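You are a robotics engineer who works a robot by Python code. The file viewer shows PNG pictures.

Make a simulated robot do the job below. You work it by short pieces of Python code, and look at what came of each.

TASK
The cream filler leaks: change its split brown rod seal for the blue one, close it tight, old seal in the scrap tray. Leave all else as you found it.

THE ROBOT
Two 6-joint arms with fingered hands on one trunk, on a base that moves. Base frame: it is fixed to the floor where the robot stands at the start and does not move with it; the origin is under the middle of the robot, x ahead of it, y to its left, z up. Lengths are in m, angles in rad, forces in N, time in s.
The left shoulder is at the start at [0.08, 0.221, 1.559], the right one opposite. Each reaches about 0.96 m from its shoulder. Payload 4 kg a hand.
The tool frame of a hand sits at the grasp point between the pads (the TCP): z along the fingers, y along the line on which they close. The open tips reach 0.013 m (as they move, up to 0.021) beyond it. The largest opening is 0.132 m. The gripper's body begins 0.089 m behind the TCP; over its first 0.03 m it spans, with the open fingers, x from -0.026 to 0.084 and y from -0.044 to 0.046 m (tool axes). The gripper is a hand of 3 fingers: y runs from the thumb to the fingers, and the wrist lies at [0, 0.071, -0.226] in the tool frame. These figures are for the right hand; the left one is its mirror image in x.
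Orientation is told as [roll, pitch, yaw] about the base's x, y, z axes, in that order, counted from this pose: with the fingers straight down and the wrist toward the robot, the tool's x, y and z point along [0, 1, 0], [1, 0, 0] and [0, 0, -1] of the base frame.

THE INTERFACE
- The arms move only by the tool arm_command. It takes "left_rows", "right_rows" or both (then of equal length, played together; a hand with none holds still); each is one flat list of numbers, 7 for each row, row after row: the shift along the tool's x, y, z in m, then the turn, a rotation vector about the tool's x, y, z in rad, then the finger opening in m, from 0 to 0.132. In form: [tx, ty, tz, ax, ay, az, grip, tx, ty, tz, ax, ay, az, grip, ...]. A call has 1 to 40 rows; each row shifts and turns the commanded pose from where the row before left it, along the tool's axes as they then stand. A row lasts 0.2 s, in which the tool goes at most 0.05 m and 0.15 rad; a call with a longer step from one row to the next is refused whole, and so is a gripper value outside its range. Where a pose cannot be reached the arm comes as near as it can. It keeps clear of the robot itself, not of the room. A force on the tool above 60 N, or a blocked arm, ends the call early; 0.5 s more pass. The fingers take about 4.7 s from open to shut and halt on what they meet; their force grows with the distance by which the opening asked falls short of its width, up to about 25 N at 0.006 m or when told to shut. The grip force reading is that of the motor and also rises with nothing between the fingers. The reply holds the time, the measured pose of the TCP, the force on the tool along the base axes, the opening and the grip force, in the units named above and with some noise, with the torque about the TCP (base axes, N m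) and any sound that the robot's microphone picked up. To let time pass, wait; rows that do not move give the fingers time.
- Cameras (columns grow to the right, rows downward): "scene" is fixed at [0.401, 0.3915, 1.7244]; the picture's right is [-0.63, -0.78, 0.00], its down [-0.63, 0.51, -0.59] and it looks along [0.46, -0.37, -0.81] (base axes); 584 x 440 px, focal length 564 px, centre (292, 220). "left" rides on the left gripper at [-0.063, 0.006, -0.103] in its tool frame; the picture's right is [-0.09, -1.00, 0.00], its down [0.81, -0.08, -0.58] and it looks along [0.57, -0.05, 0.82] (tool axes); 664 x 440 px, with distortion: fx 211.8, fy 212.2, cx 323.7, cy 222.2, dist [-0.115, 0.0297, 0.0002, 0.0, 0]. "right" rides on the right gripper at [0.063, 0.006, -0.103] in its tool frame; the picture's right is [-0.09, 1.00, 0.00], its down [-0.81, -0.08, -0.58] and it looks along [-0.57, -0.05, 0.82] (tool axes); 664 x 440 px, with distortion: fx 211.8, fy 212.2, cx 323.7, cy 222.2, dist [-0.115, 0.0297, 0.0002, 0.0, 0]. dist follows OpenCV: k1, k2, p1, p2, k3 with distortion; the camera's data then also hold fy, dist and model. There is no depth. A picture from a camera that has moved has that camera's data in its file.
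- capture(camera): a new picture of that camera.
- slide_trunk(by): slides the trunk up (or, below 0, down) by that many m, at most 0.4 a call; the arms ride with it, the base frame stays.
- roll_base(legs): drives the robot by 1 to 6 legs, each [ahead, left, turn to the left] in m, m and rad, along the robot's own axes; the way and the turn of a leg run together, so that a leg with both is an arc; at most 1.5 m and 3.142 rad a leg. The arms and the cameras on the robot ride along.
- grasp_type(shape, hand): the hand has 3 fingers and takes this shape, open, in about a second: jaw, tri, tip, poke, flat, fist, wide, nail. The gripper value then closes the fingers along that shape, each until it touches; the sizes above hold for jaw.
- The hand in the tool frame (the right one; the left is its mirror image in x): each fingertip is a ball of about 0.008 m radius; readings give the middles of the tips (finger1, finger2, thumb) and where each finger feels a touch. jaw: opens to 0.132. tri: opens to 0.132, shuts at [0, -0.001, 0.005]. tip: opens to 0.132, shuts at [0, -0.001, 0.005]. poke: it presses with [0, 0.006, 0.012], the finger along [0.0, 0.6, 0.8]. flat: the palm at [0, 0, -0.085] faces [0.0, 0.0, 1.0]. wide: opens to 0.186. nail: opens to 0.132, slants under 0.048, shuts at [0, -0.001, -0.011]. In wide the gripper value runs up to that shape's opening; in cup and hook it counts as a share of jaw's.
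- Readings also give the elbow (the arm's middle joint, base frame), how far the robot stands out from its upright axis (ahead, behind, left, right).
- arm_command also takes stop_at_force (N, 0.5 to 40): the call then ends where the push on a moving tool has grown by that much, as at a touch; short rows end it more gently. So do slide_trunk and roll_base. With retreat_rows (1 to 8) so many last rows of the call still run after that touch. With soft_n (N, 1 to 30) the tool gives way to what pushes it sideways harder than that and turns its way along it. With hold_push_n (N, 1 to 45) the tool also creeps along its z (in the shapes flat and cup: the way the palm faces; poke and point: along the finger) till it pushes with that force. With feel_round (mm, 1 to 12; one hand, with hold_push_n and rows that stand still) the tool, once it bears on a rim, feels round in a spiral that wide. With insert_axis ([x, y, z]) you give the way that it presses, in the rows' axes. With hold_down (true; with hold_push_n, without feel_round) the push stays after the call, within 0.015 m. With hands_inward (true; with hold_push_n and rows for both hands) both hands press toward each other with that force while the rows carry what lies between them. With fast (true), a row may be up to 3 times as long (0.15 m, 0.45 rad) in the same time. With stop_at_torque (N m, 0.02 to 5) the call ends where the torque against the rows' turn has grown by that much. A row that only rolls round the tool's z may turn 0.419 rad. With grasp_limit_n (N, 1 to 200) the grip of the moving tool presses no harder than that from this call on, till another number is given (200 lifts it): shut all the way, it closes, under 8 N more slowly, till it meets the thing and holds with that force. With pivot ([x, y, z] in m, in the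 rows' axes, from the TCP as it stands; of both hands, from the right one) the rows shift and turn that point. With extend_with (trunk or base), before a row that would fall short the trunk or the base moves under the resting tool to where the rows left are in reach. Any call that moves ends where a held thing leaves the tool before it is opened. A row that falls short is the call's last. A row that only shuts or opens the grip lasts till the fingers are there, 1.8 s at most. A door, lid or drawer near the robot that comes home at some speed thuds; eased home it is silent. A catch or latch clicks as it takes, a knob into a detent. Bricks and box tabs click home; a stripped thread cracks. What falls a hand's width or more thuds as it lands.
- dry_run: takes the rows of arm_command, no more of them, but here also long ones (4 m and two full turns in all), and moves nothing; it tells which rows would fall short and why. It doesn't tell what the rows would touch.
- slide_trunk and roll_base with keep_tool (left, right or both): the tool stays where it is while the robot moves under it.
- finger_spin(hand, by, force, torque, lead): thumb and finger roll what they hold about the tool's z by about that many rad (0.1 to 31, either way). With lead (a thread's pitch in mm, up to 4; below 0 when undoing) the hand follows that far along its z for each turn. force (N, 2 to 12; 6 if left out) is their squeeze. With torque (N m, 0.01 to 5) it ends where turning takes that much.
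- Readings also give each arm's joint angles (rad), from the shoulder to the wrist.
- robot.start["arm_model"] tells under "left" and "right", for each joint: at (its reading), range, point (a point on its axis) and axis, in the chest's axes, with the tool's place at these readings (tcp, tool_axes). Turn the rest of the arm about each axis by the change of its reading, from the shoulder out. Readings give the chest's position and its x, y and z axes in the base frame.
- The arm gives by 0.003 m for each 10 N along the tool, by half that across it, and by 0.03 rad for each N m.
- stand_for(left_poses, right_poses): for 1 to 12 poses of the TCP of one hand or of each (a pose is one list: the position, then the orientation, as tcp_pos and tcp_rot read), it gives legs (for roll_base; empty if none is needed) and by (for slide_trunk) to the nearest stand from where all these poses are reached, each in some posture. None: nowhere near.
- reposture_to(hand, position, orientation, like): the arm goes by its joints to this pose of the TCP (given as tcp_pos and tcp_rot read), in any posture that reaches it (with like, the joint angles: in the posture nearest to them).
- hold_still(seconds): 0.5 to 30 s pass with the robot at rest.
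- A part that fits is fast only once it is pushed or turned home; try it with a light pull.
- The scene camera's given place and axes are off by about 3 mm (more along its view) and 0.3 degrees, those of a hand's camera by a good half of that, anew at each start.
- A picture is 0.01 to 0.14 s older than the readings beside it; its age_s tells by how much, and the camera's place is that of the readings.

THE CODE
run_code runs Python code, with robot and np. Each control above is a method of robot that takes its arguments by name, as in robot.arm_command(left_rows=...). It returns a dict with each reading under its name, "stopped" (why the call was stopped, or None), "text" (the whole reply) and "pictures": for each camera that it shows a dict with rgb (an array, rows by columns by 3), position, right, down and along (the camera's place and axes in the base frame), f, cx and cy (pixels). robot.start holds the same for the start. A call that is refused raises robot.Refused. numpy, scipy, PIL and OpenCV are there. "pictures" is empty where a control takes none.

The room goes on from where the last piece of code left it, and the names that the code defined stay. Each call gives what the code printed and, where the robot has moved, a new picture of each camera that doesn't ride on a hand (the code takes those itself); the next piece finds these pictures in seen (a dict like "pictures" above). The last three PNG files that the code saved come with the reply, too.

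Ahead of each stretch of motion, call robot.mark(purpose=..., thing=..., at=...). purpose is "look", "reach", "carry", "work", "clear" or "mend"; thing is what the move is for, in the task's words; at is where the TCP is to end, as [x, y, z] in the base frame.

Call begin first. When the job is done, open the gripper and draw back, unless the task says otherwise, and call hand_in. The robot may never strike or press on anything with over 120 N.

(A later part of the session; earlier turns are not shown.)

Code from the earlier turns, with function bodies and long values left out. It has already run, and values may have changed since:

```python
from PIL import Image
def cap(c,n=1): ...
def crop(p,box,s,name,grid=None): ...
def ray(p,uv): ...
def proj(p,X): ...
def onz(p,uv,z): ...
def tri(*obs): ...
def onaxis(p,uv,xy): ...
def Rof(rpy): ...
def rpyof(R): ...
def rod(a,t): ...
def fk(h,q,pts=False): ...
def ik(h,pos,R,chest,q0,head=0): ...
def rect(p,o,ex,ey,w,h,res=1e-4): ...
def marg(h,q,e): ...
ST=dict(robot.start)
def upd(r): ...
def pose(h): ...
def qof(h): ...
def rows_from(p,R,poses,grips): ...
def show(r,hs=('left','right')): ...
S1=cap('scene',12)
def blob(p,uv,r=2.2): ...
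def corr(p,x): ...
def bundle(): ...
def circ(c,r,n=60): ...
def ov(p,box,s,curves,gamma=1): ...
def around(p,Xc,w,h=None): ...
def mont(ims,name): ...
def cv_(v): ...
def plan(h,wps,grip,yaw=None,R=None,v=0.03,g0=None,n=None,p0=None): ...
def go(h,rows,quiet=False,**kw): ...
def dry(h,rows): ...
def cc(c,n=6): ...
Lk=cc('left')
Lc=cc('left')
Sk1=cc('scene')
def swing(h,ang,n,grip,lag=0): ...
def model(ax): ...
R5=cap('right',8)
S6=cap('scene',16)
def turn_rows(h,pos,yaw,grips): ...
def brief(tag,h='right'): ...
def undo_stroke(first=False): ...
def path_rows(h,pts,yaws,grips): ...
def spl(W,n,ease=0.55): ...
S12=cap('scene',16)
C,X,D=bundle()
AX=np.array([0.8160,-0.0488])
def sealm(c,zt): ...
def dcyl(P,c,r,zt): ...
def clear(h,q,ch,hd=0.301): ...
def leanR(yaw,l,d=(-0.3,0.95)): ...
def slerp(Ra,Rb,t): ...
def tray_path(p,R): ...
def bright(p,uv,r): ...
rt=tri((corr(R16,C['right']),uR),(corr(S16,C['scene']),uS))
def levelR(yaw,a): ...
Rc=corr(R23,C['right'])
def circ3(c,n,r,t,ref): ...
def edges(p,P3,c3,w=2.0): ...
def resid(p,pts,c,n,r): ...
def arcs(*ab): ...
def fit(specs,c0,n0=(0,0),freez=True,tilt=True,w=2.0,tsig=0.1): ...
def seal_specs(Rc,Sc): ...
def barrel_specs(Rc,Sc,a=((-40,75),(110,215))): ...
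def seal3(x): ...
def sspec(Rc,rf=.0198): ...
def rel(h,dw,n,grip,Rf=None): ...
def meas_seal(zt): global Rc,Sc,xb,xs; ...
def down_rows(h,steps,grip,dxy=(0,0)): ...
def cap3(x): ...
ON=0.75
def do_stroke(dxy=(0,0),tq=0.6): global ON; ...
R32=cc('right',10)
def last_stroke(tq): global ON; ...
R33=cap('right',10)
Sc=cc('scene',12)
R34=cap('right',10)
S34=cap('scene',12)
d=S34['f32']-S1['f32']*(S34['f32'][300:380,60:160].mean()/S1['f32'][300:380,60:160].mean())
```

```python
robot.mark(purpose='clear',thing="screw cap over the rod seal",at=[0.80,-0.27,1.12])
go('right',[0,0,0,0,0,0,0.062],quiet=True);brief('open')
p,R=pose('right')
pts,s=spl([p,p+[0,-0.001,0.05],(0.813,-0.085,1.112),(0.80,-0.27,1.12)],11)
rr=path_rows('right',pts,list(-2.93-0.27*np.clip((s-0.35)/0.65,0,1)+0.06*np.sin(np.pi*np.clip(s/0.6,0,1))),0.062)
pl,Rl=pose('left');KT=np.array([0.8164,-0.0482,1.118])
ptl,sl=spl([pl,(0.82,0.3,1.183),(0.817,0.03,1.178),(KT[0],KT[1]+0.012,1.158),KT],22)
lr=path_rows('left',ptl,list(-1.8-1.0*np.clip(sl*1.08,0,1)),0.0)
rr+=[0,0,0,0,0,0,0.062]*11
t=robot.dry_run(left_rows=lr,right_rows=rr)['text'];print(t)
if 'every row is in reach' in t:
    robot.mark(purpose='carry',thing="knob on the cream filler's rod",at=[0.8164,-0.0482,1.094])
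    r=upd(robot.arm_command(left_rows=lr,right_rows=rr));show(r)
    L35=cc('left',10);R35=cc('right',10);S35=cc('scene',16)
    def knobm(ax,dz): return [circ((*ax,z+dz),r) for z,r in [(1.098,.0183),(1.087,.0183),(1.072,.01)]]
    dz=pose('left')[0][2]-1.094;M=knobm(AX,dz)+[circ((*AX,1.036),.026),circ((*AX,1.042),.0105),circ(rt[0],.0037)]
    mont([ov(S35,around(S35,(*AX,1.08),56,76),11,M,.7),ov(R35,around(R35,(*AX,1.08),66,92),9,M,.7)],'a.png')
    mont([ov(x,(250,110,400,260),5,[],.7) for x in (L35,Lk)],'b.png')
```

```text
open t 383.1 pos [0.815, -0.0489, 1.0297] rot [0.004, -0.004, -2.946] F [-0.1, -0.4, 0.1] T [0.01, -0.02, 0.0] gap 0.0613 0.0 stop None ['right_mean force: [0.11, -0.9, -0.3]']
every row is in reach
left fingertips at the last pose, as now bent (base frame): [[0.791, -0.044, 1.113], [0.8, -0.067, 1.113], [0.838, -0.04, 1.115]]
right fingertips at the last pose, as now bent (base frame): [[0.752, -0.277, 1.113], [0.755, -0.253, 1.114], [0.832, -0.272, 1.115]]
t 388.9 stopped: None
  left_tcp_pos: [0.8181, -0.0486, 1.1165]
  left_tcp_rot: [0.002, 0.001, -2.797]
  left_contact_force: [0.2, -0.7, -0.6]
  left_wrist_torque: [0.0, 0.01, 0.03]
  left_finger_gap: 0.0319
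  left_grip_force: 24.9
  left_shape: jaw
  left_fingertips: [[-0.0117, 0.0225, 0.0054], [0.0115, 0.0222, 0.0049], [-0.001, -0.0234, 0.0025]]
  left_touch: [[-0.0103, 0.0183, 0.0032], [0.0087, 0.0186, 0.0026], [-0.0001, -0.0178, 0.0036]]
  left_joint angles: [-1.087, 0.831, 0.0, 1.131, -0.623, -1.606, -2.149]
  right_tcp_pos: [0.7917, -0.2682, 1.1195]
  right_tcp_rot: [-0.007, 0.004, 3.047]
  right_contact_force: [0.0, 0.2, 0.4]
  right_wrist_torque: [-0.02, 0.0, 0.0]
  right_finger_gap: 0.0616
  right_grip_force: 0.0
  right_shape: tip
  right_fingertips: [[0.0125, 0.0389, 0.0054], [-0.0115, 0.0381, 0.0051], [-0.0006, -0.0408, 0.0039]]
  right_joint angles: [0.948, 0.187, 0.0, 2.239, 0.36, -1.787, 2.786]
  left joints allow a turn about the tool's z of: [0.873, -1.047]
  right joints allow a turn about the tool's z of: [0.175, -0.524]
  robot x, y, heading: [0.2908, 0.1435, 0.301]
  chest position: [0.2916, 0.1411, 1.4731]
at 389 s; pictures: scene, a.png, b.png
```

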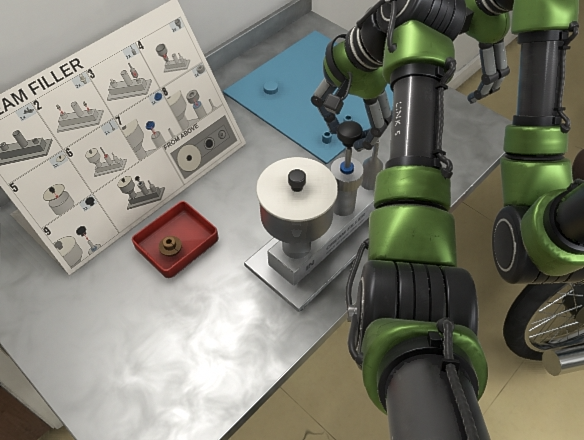

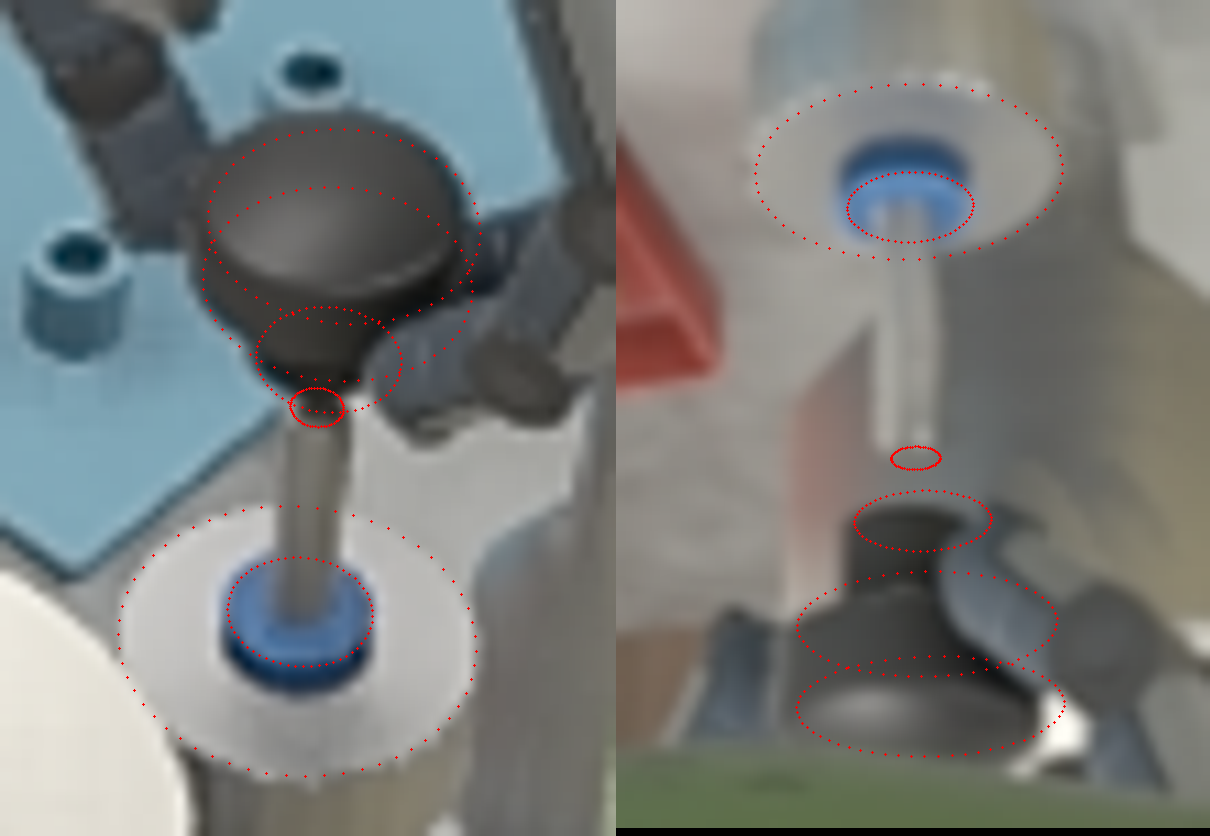

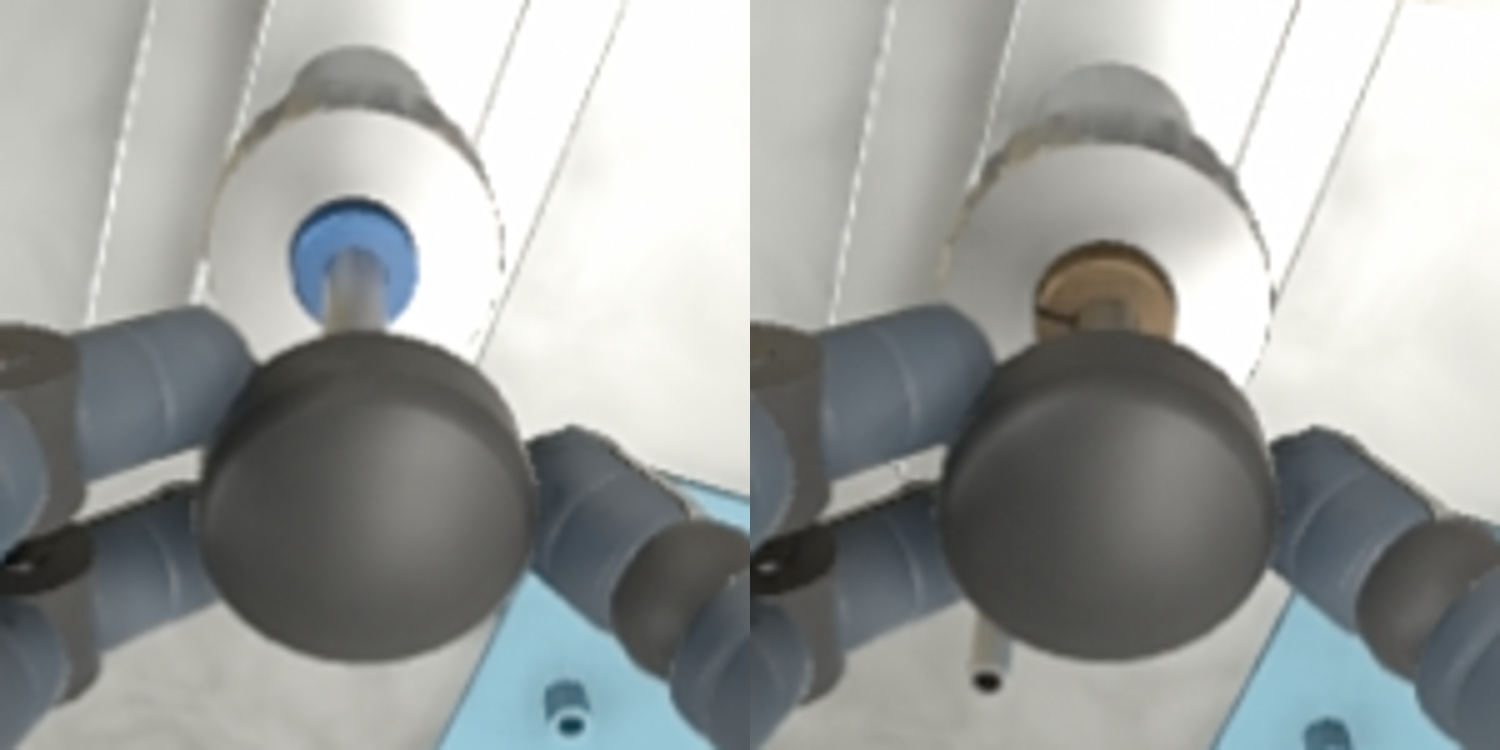

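```python
a,e=fit([(L35,0,.0255,arcs((50,130))),(L35,0,.011,arcs((30,150)))],np.r_[AX,1.036],freez=False,tilt=False,w=3);print(a,e)
b,e=fit([(Lk,0,.0255,arcs((50,130))),(Lk,0,.011,arcs((30,150)))],np.r_[AX,1.036],freez=False,tilt=False,w=3);print(b,e)
ka,e=fit([(L35,0,.0183,arcs((200,340)))],np.r_[pose('left')[0][:2],1.099+dz],freez=False,tilt=False,w=3);print(ka,e)
kb,e=fit([(Lk,0,.0183,arcs((200,340)))],np.r_[AX,1.099],freez=False,tilt=False,w=3);print(kb,e)
print('offset now vs on rod',(ka-a)[:2]-(kb-b)[:2])
for nm,s in [('S1',S1),('S35',S35)]:
    print(nm,np.round(s['f32'][176:196,338:343].mean((1,2))))
```

```text
[ 0.8144 -0.0481  1.036  -0.      0.    ] 0.23255572304090433
[ 0.8154 -0.0486  1.036  -0.      0.    ] 0.3150562214748223
[ 0.8175 -0.0499  1.1215  0.     -0.    ] 0.4101306035683676
[ 0.8168 -0.0498  1.099   0.      0.    ] 0.13875744133102408
offset now vs on rod [ 0.0016 -0.0006]
S1 [158. 158. 159. 150. 102.  75.  67.  69.  71.  73.  76.  77.  77.  77.
  78.  86.  87.  88.  89.  90.]
S35 [138. 137. 139. 131.  92.  60.  56.  56.  56.  55.  52.  51.  51.  49.
  51.  59.  59.  61.  62.  63.]
at 389 s; pictures: none, as the robot has not moved
```

```python
robot.mark(purpose='work',thing="knob on the cream filler's rod",at=[0.8168,-0.0488,1.093])
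r=go('left',down_rows('left',[0.003],0.0,(-0.0012,-0.0003))+down_rows('left',[0.003]*2+[0.0025]*8,0.0),stop_at_force=4,quiet=True);brief('knob','left')
def look_knob():
    global Lc,Rc,Sc
    Lc=cc('left',6);Rc=cc('right',10);Sc=cc('scene',16)
    M=knobm(AX,0)+[circ((*AX,1.036),.026),circ((*AX,1.042),.0105)]
    mont([ov(Sc,around(Sc,(*AX,1.08),50,76),10,M,.7),ov(corr(S1,C['scene']),around(Sc,(*AX,1.08),50,76),10,M,.7),ov(Rc,around(Rc,(*AX,1.08),60,92),8,M,.7)],'a.png')
look_knob()
```

```text
knob t 391.8 pos [0.8153, -0.0485, 1.0926] rot [0.0, 0.006, -2.795] F [1.0, -1.6, 1.3] T [0.02, -0.1, -0.03] gap 0.0318 24.8 stop stopped in row 11 (left hand): the force on the tool changed by as much as was asked; the commanded pose now lies on the row's line, as far along as the tool got ['heard: snap']
at 392 s; pictures: scene, a.png
```

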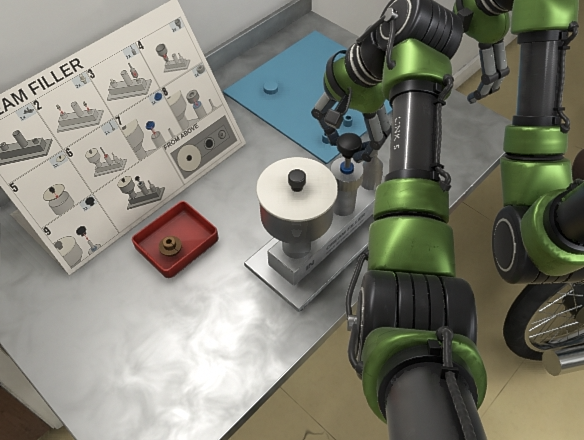

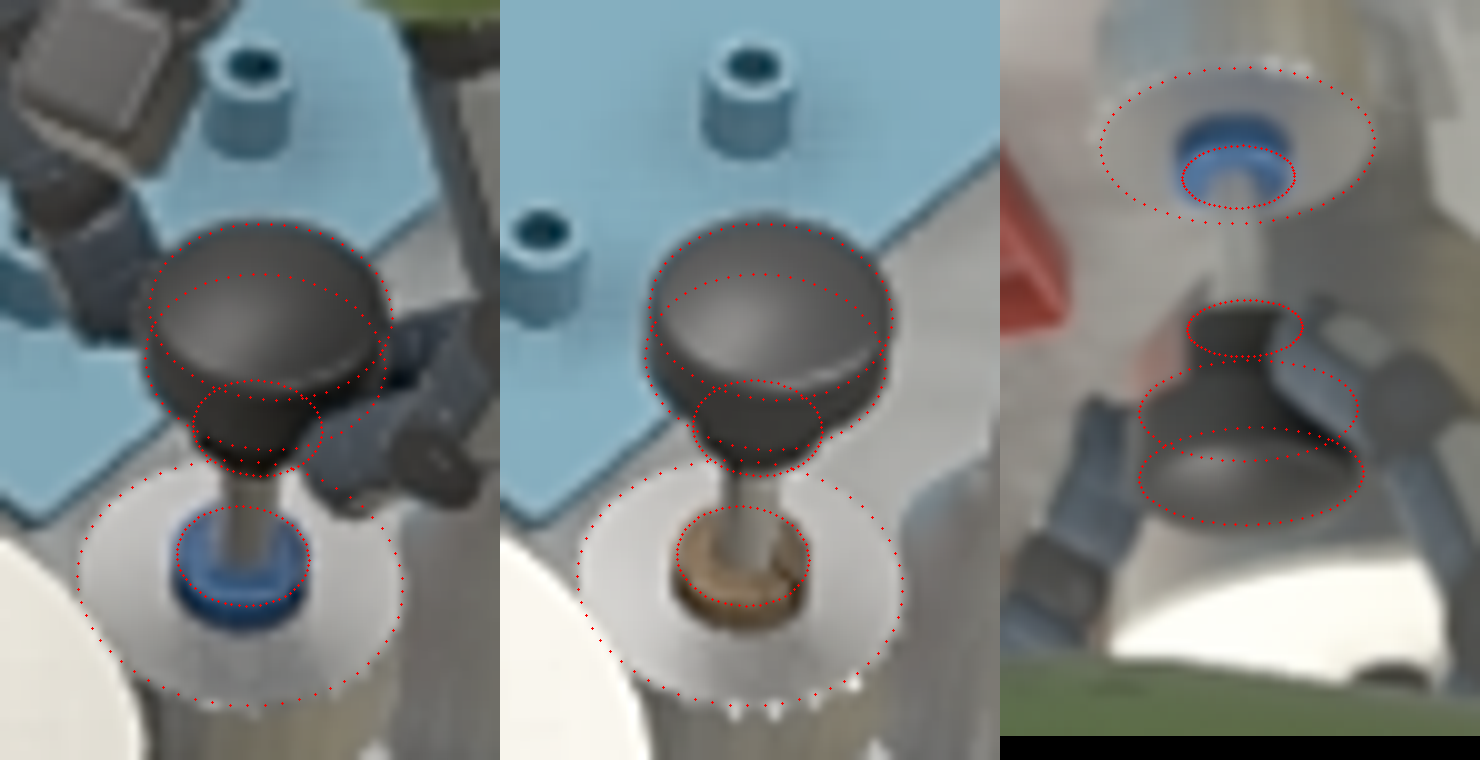

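```python
r=go('left',down_rows('left',[0.0015,0.0015],0.0)+[0,0,0,0,0,0,0.0]*2,quiet=True);brief('press','left')
r=go('left',down_rows('left',[-0.004]*4,0.0)+[0,0,0,0,0,0,0.0]*6,quiet=True);brief('pull','left')
look_knob()
```

```text
press t 392.7 pos [0.8151, -0.0485, 1.0924] rot [0.004, 0.01, -2.796] F [3.5, -1.2, 5.2] T [0.06, -0.15, -0.01] gap 0.0318 25.3 stop None ['left_mean force: [3.57, -1.47, 4.48]']
pull t 394.8 pos [0.8143, -0.0476, 1.1051] rot [0.001, 0.009, -2.797] F [2.6, -0.6, -2.4] T [0.04, -0.18, 0.03] gap 0.0317 25.3 stop None ['left_mean force: [2.62, -0.4, -2.02]']
at 395 s; pictures: scene, a.png
```

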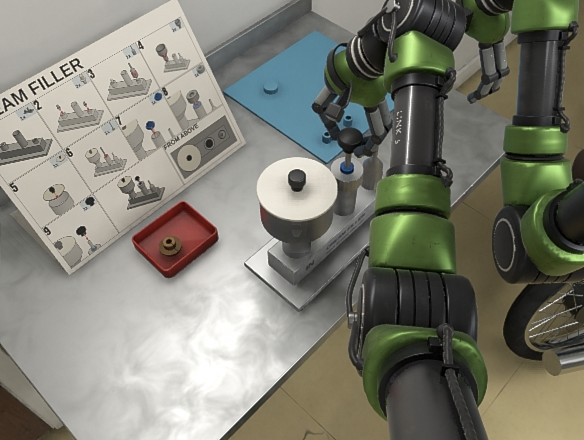

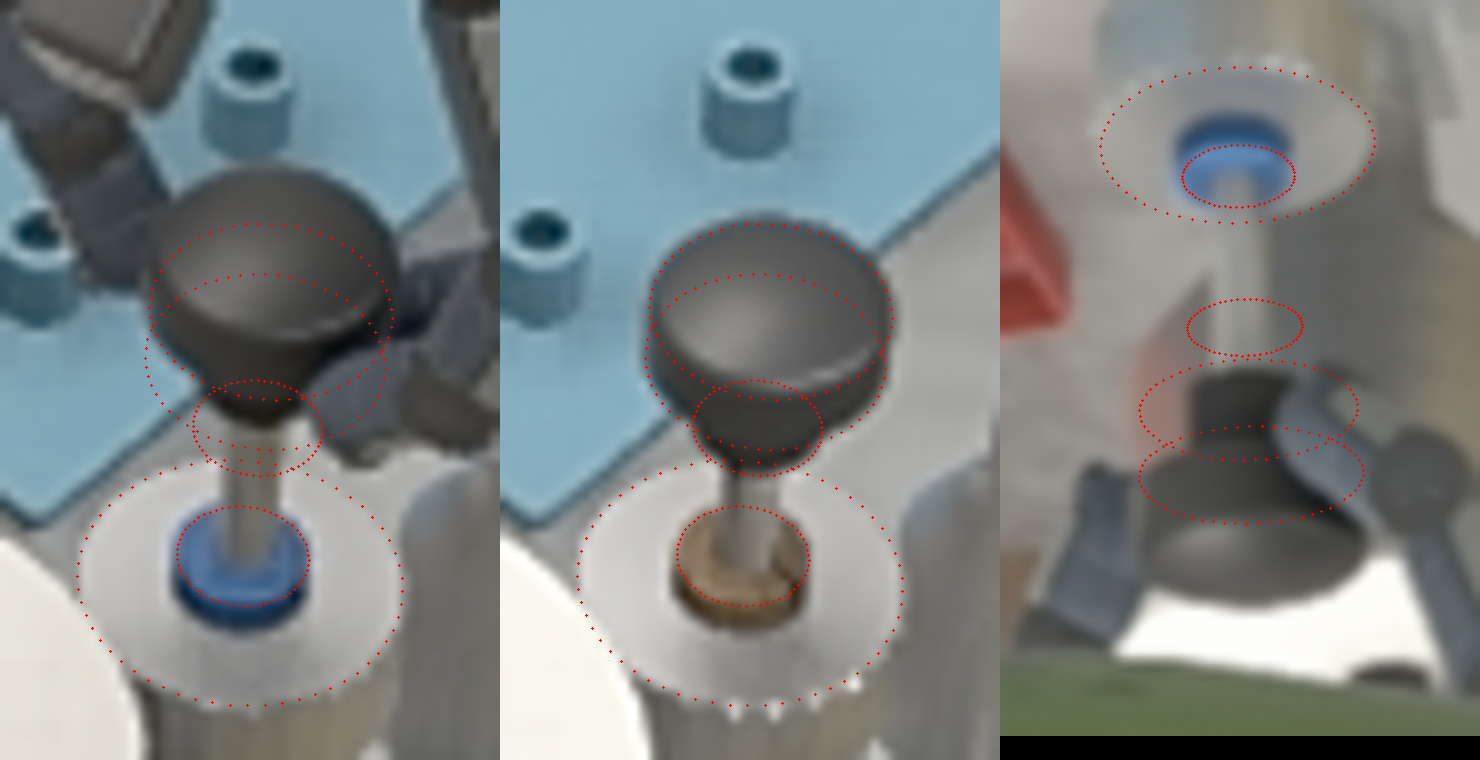

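```python
r=go('left',down_rows('left',[0.005,0.005,0.004,0.003],0.0,(0.0006,0))+[0,0,0,0,0,0,0.0]*2,quiet=True);brief('down','left')
END=(0.69,-0.01,1.19)
robot.mark(purpose='clear',thing="knob on the cream filler's rod",at=list(END))
r=go('left',down_rows('left',[-0.002],0.0)+[0,0,0,0,0,0,0.056],quiet=True);brief('open','left')
p,R=pose('left');pts,s=spl([p,p+[0,0,0.04],(0.79,-0.042,1.17),END],9)
rw=path_rows('left',pts,[-2.8]*9,list(0.056+0.024*s))
if dry('left',rw): r=go('left',rw,quiet=True);brief('clear','left')
SE=cap('scene',20)
d=SE['f32']-S1['f32']*(SE['f32'][300:380,60:160].mean()/S1['f32'][300:380,60:160].mean())
mont([Image.fromarray(a).crop((120,60,425,320)).resize((763,650),Image.BICUBIC) for a in [SE['rgb'],np.clip(128+3*d,0,255).astype(np.uint8)]],'b.png')
look_knob()
RE=cap('right',8);crop(RE,(200,170,450,390),5,'c.png')
```

```text
down t 396.1 pos [0.8151, -0.0478, 1.0935] rot [0.002, 0.01, -2.797] F [1.8, -1.1, 5.8] T [0.07, -0.18, 0.05] gap 0.0317 25.4 stop None ['left_mean force: [2.26, -0.52, 5.29]']
open t 397.4 pos [0.8158, -0.0476, 1.0927] rot [0.003, 0.002, -2.796] F [-0.6, -0.5, 0.4] T [0.01, -0.04, -0.01] gap 0.0549 0.1 stop None []
every row is in reach
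clear t 400.0 pos [0.6901, -0.0107, 1.189] rot [-0.005, -0.003, -2.804] F [-0.5, -0.5, -0.8] T [0.0, 0.0, -0.04] gap 0.0793 0.0 stop None []
at 400 s; pictures: scene, b.png, a.png, c.png
```

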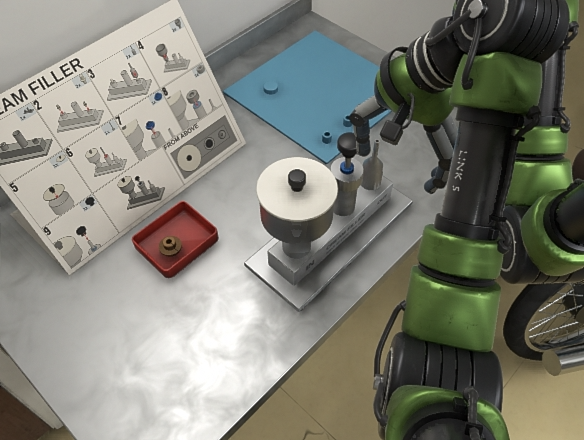

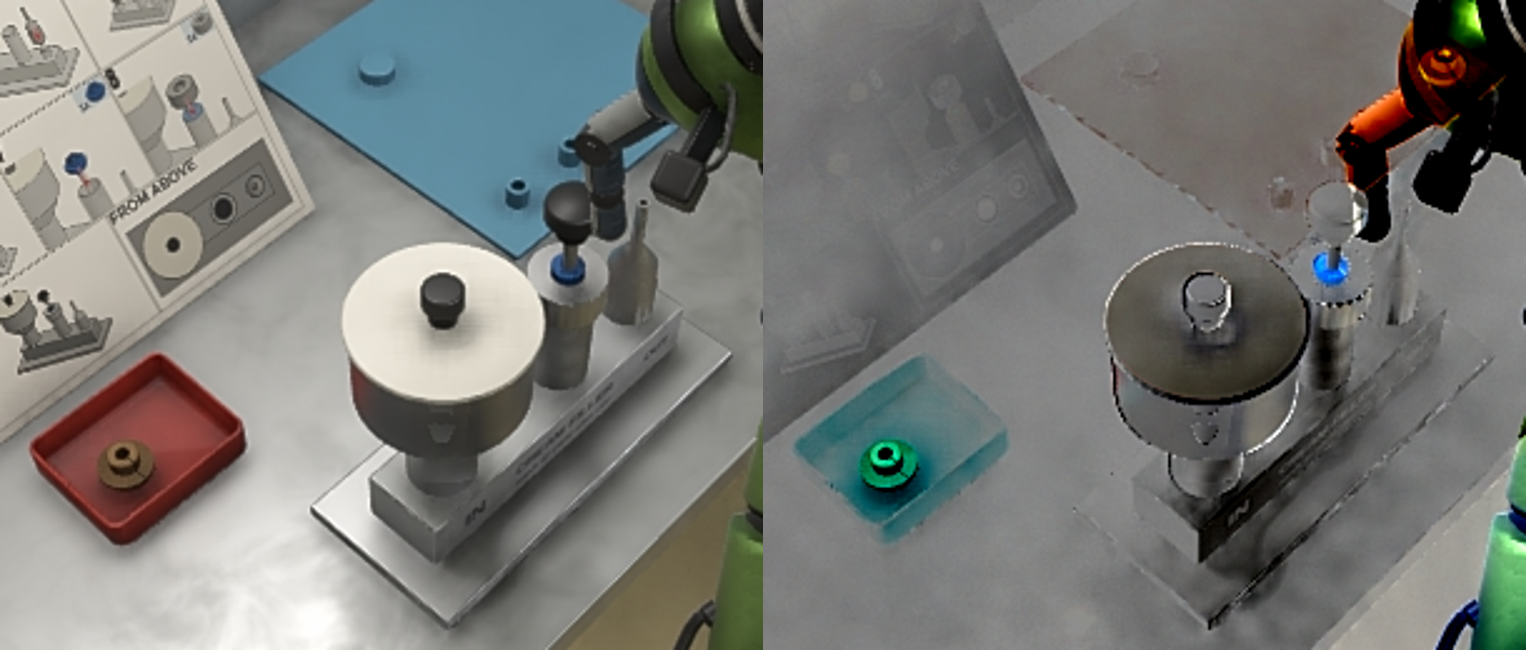

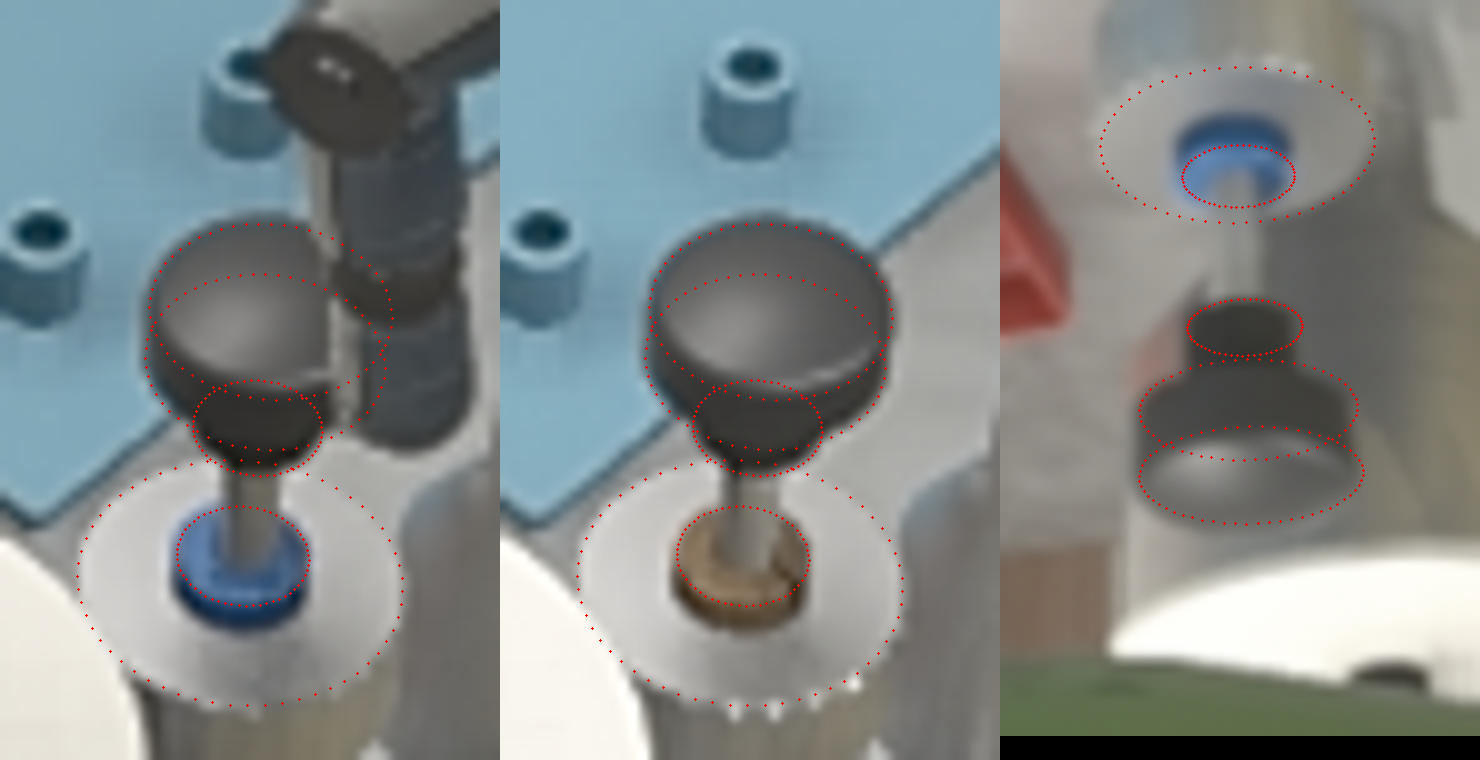

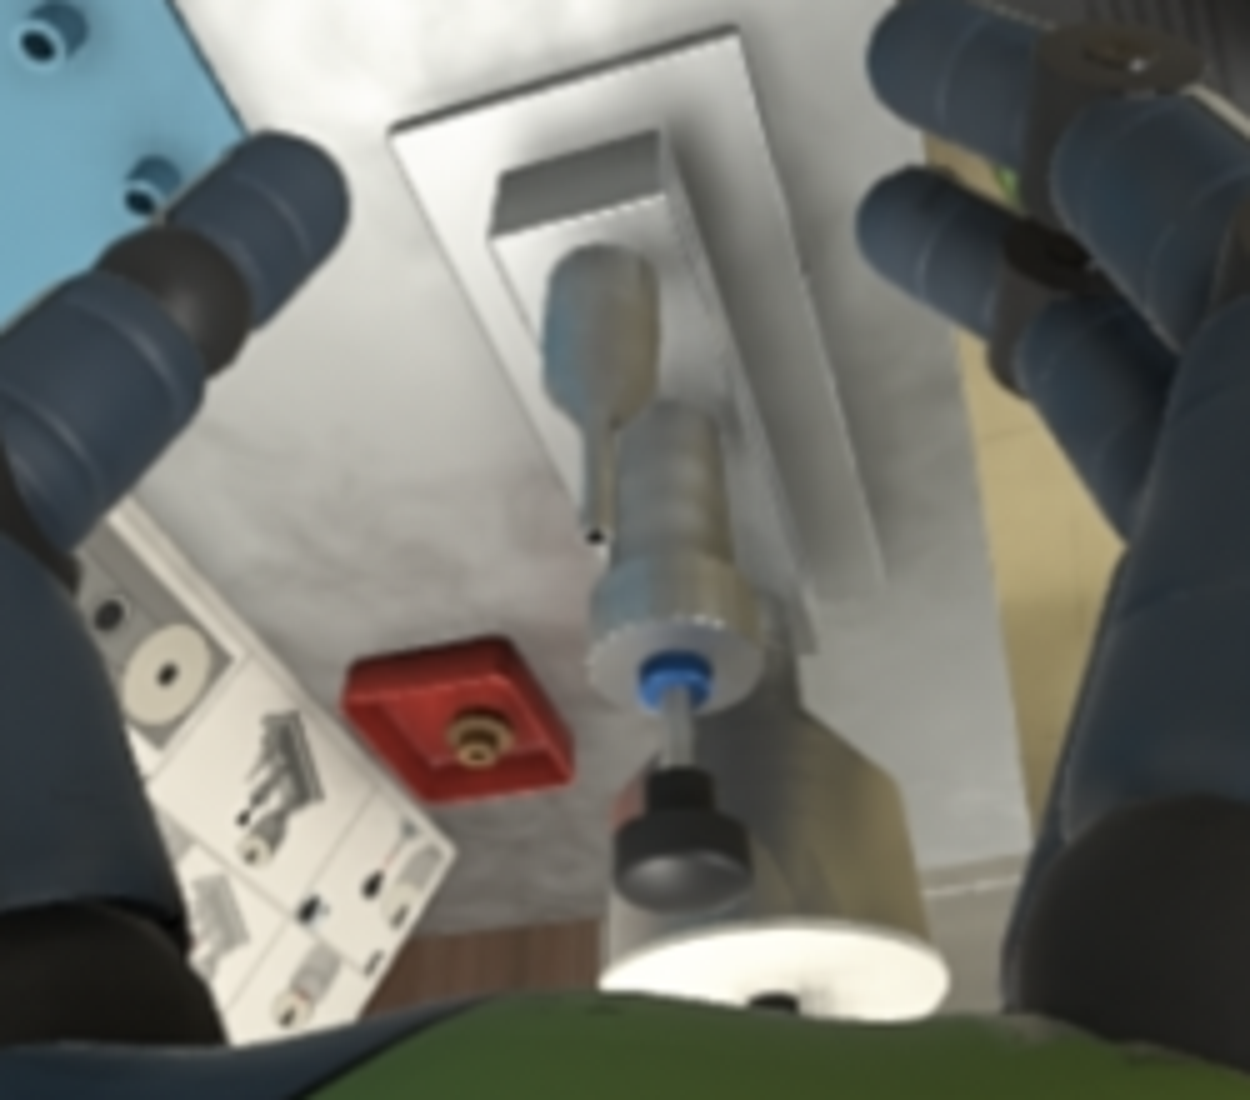

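```python
for nm,s in [('start',corr(S1,C['scene'])),('after knob',dict(corr(S1,C['scene']),f32=Sk1['f32'])),('after spin',corr(S6,C['scene'])),('cap off',corr(S12,C['scene'])),('end',corr(SE,C['scene']))]:
    c=onz(s,(297,188),1.092)
    a,e=fit([(s,0,.058,arcs((80,190),(200,330)))],c,freez=False,tilt=False,w=2.5)
    c2=onz(s,(296,246),0.942)
    b,e2=fit([(s,0,.0225,arcs((200,340)))],c2,freez=False,tilt=False,w=3)
    print(nm,'lid',a[:2],round(e,2),'neck',b[:2],round(e2,2))
mont([ov(corr(s,C['scene']),(250,150,345,270),7,[],.8) for s in (S1,SE)],'a.png')
LE=cap('left',6);crop(LE,(0,0,664,440),2,'b.png')
```

```text
start lid [0.8009 0.0667] 0.77 neck [0.7979 0.069 ] 0.14
after knob lid [0.8012 0.0666] 0.63 neck [0.7976 0.0691] 0.43
after spin lid [0.8021 0.0665] 0.35 neck [0.7988 0.0695] 0.26
cap off lid [0.8021 0.0664] 0.27 neck [0.7986 0.0694] 0.22
end lid [0.8022 0.0665] 0.3 neck [0.7988 0.0695] 0.2
at 400 s; pictures: a.png, b.png
```

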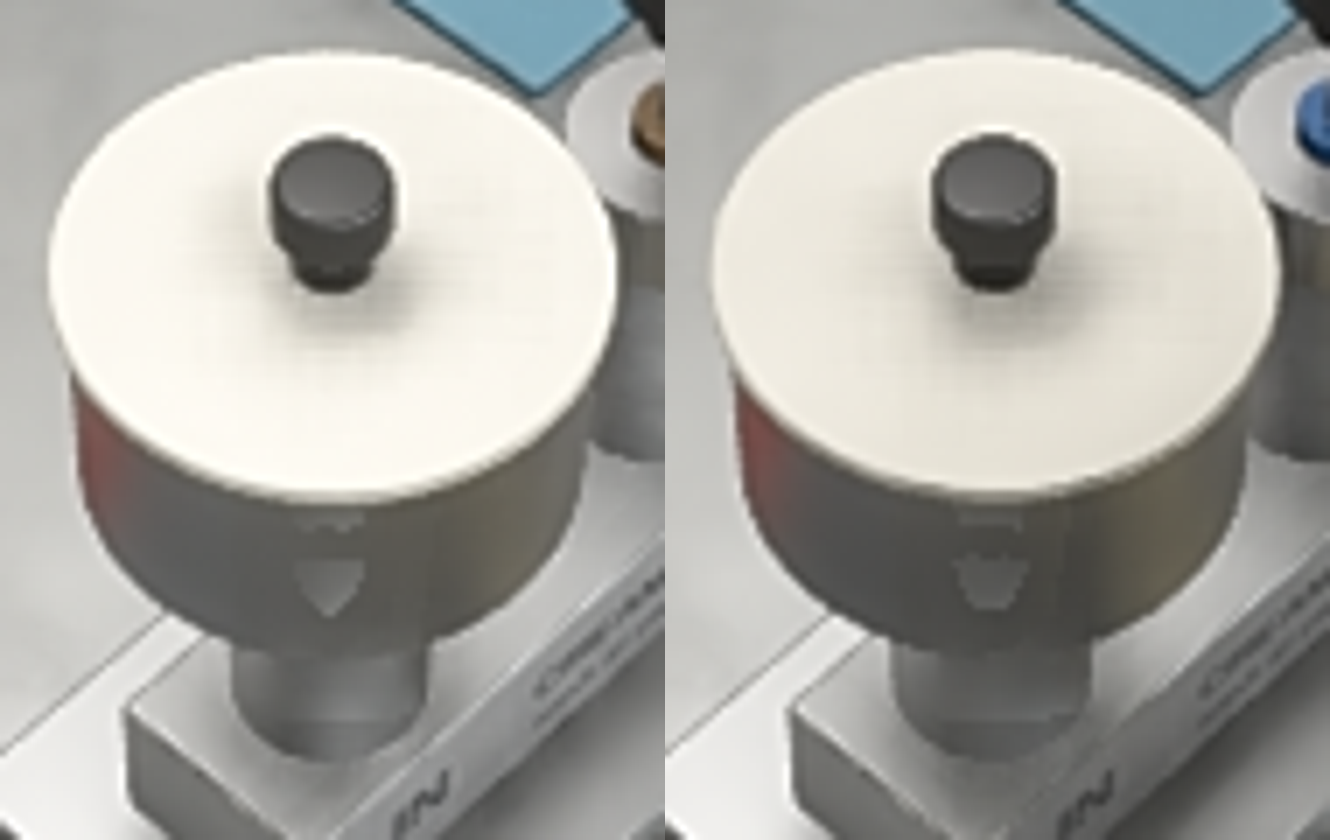

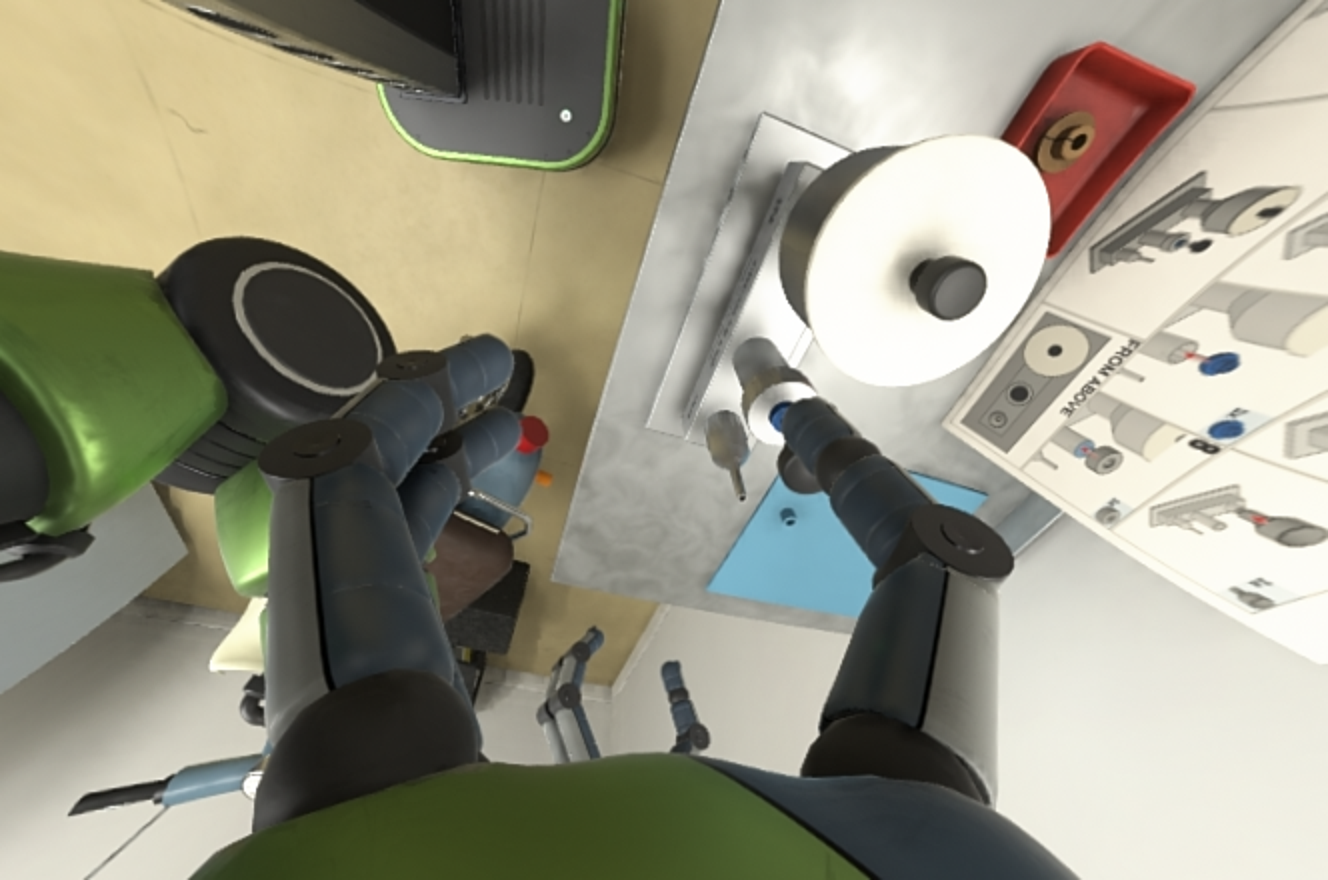

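Request:
hand_in()

```text
Handed in.
```

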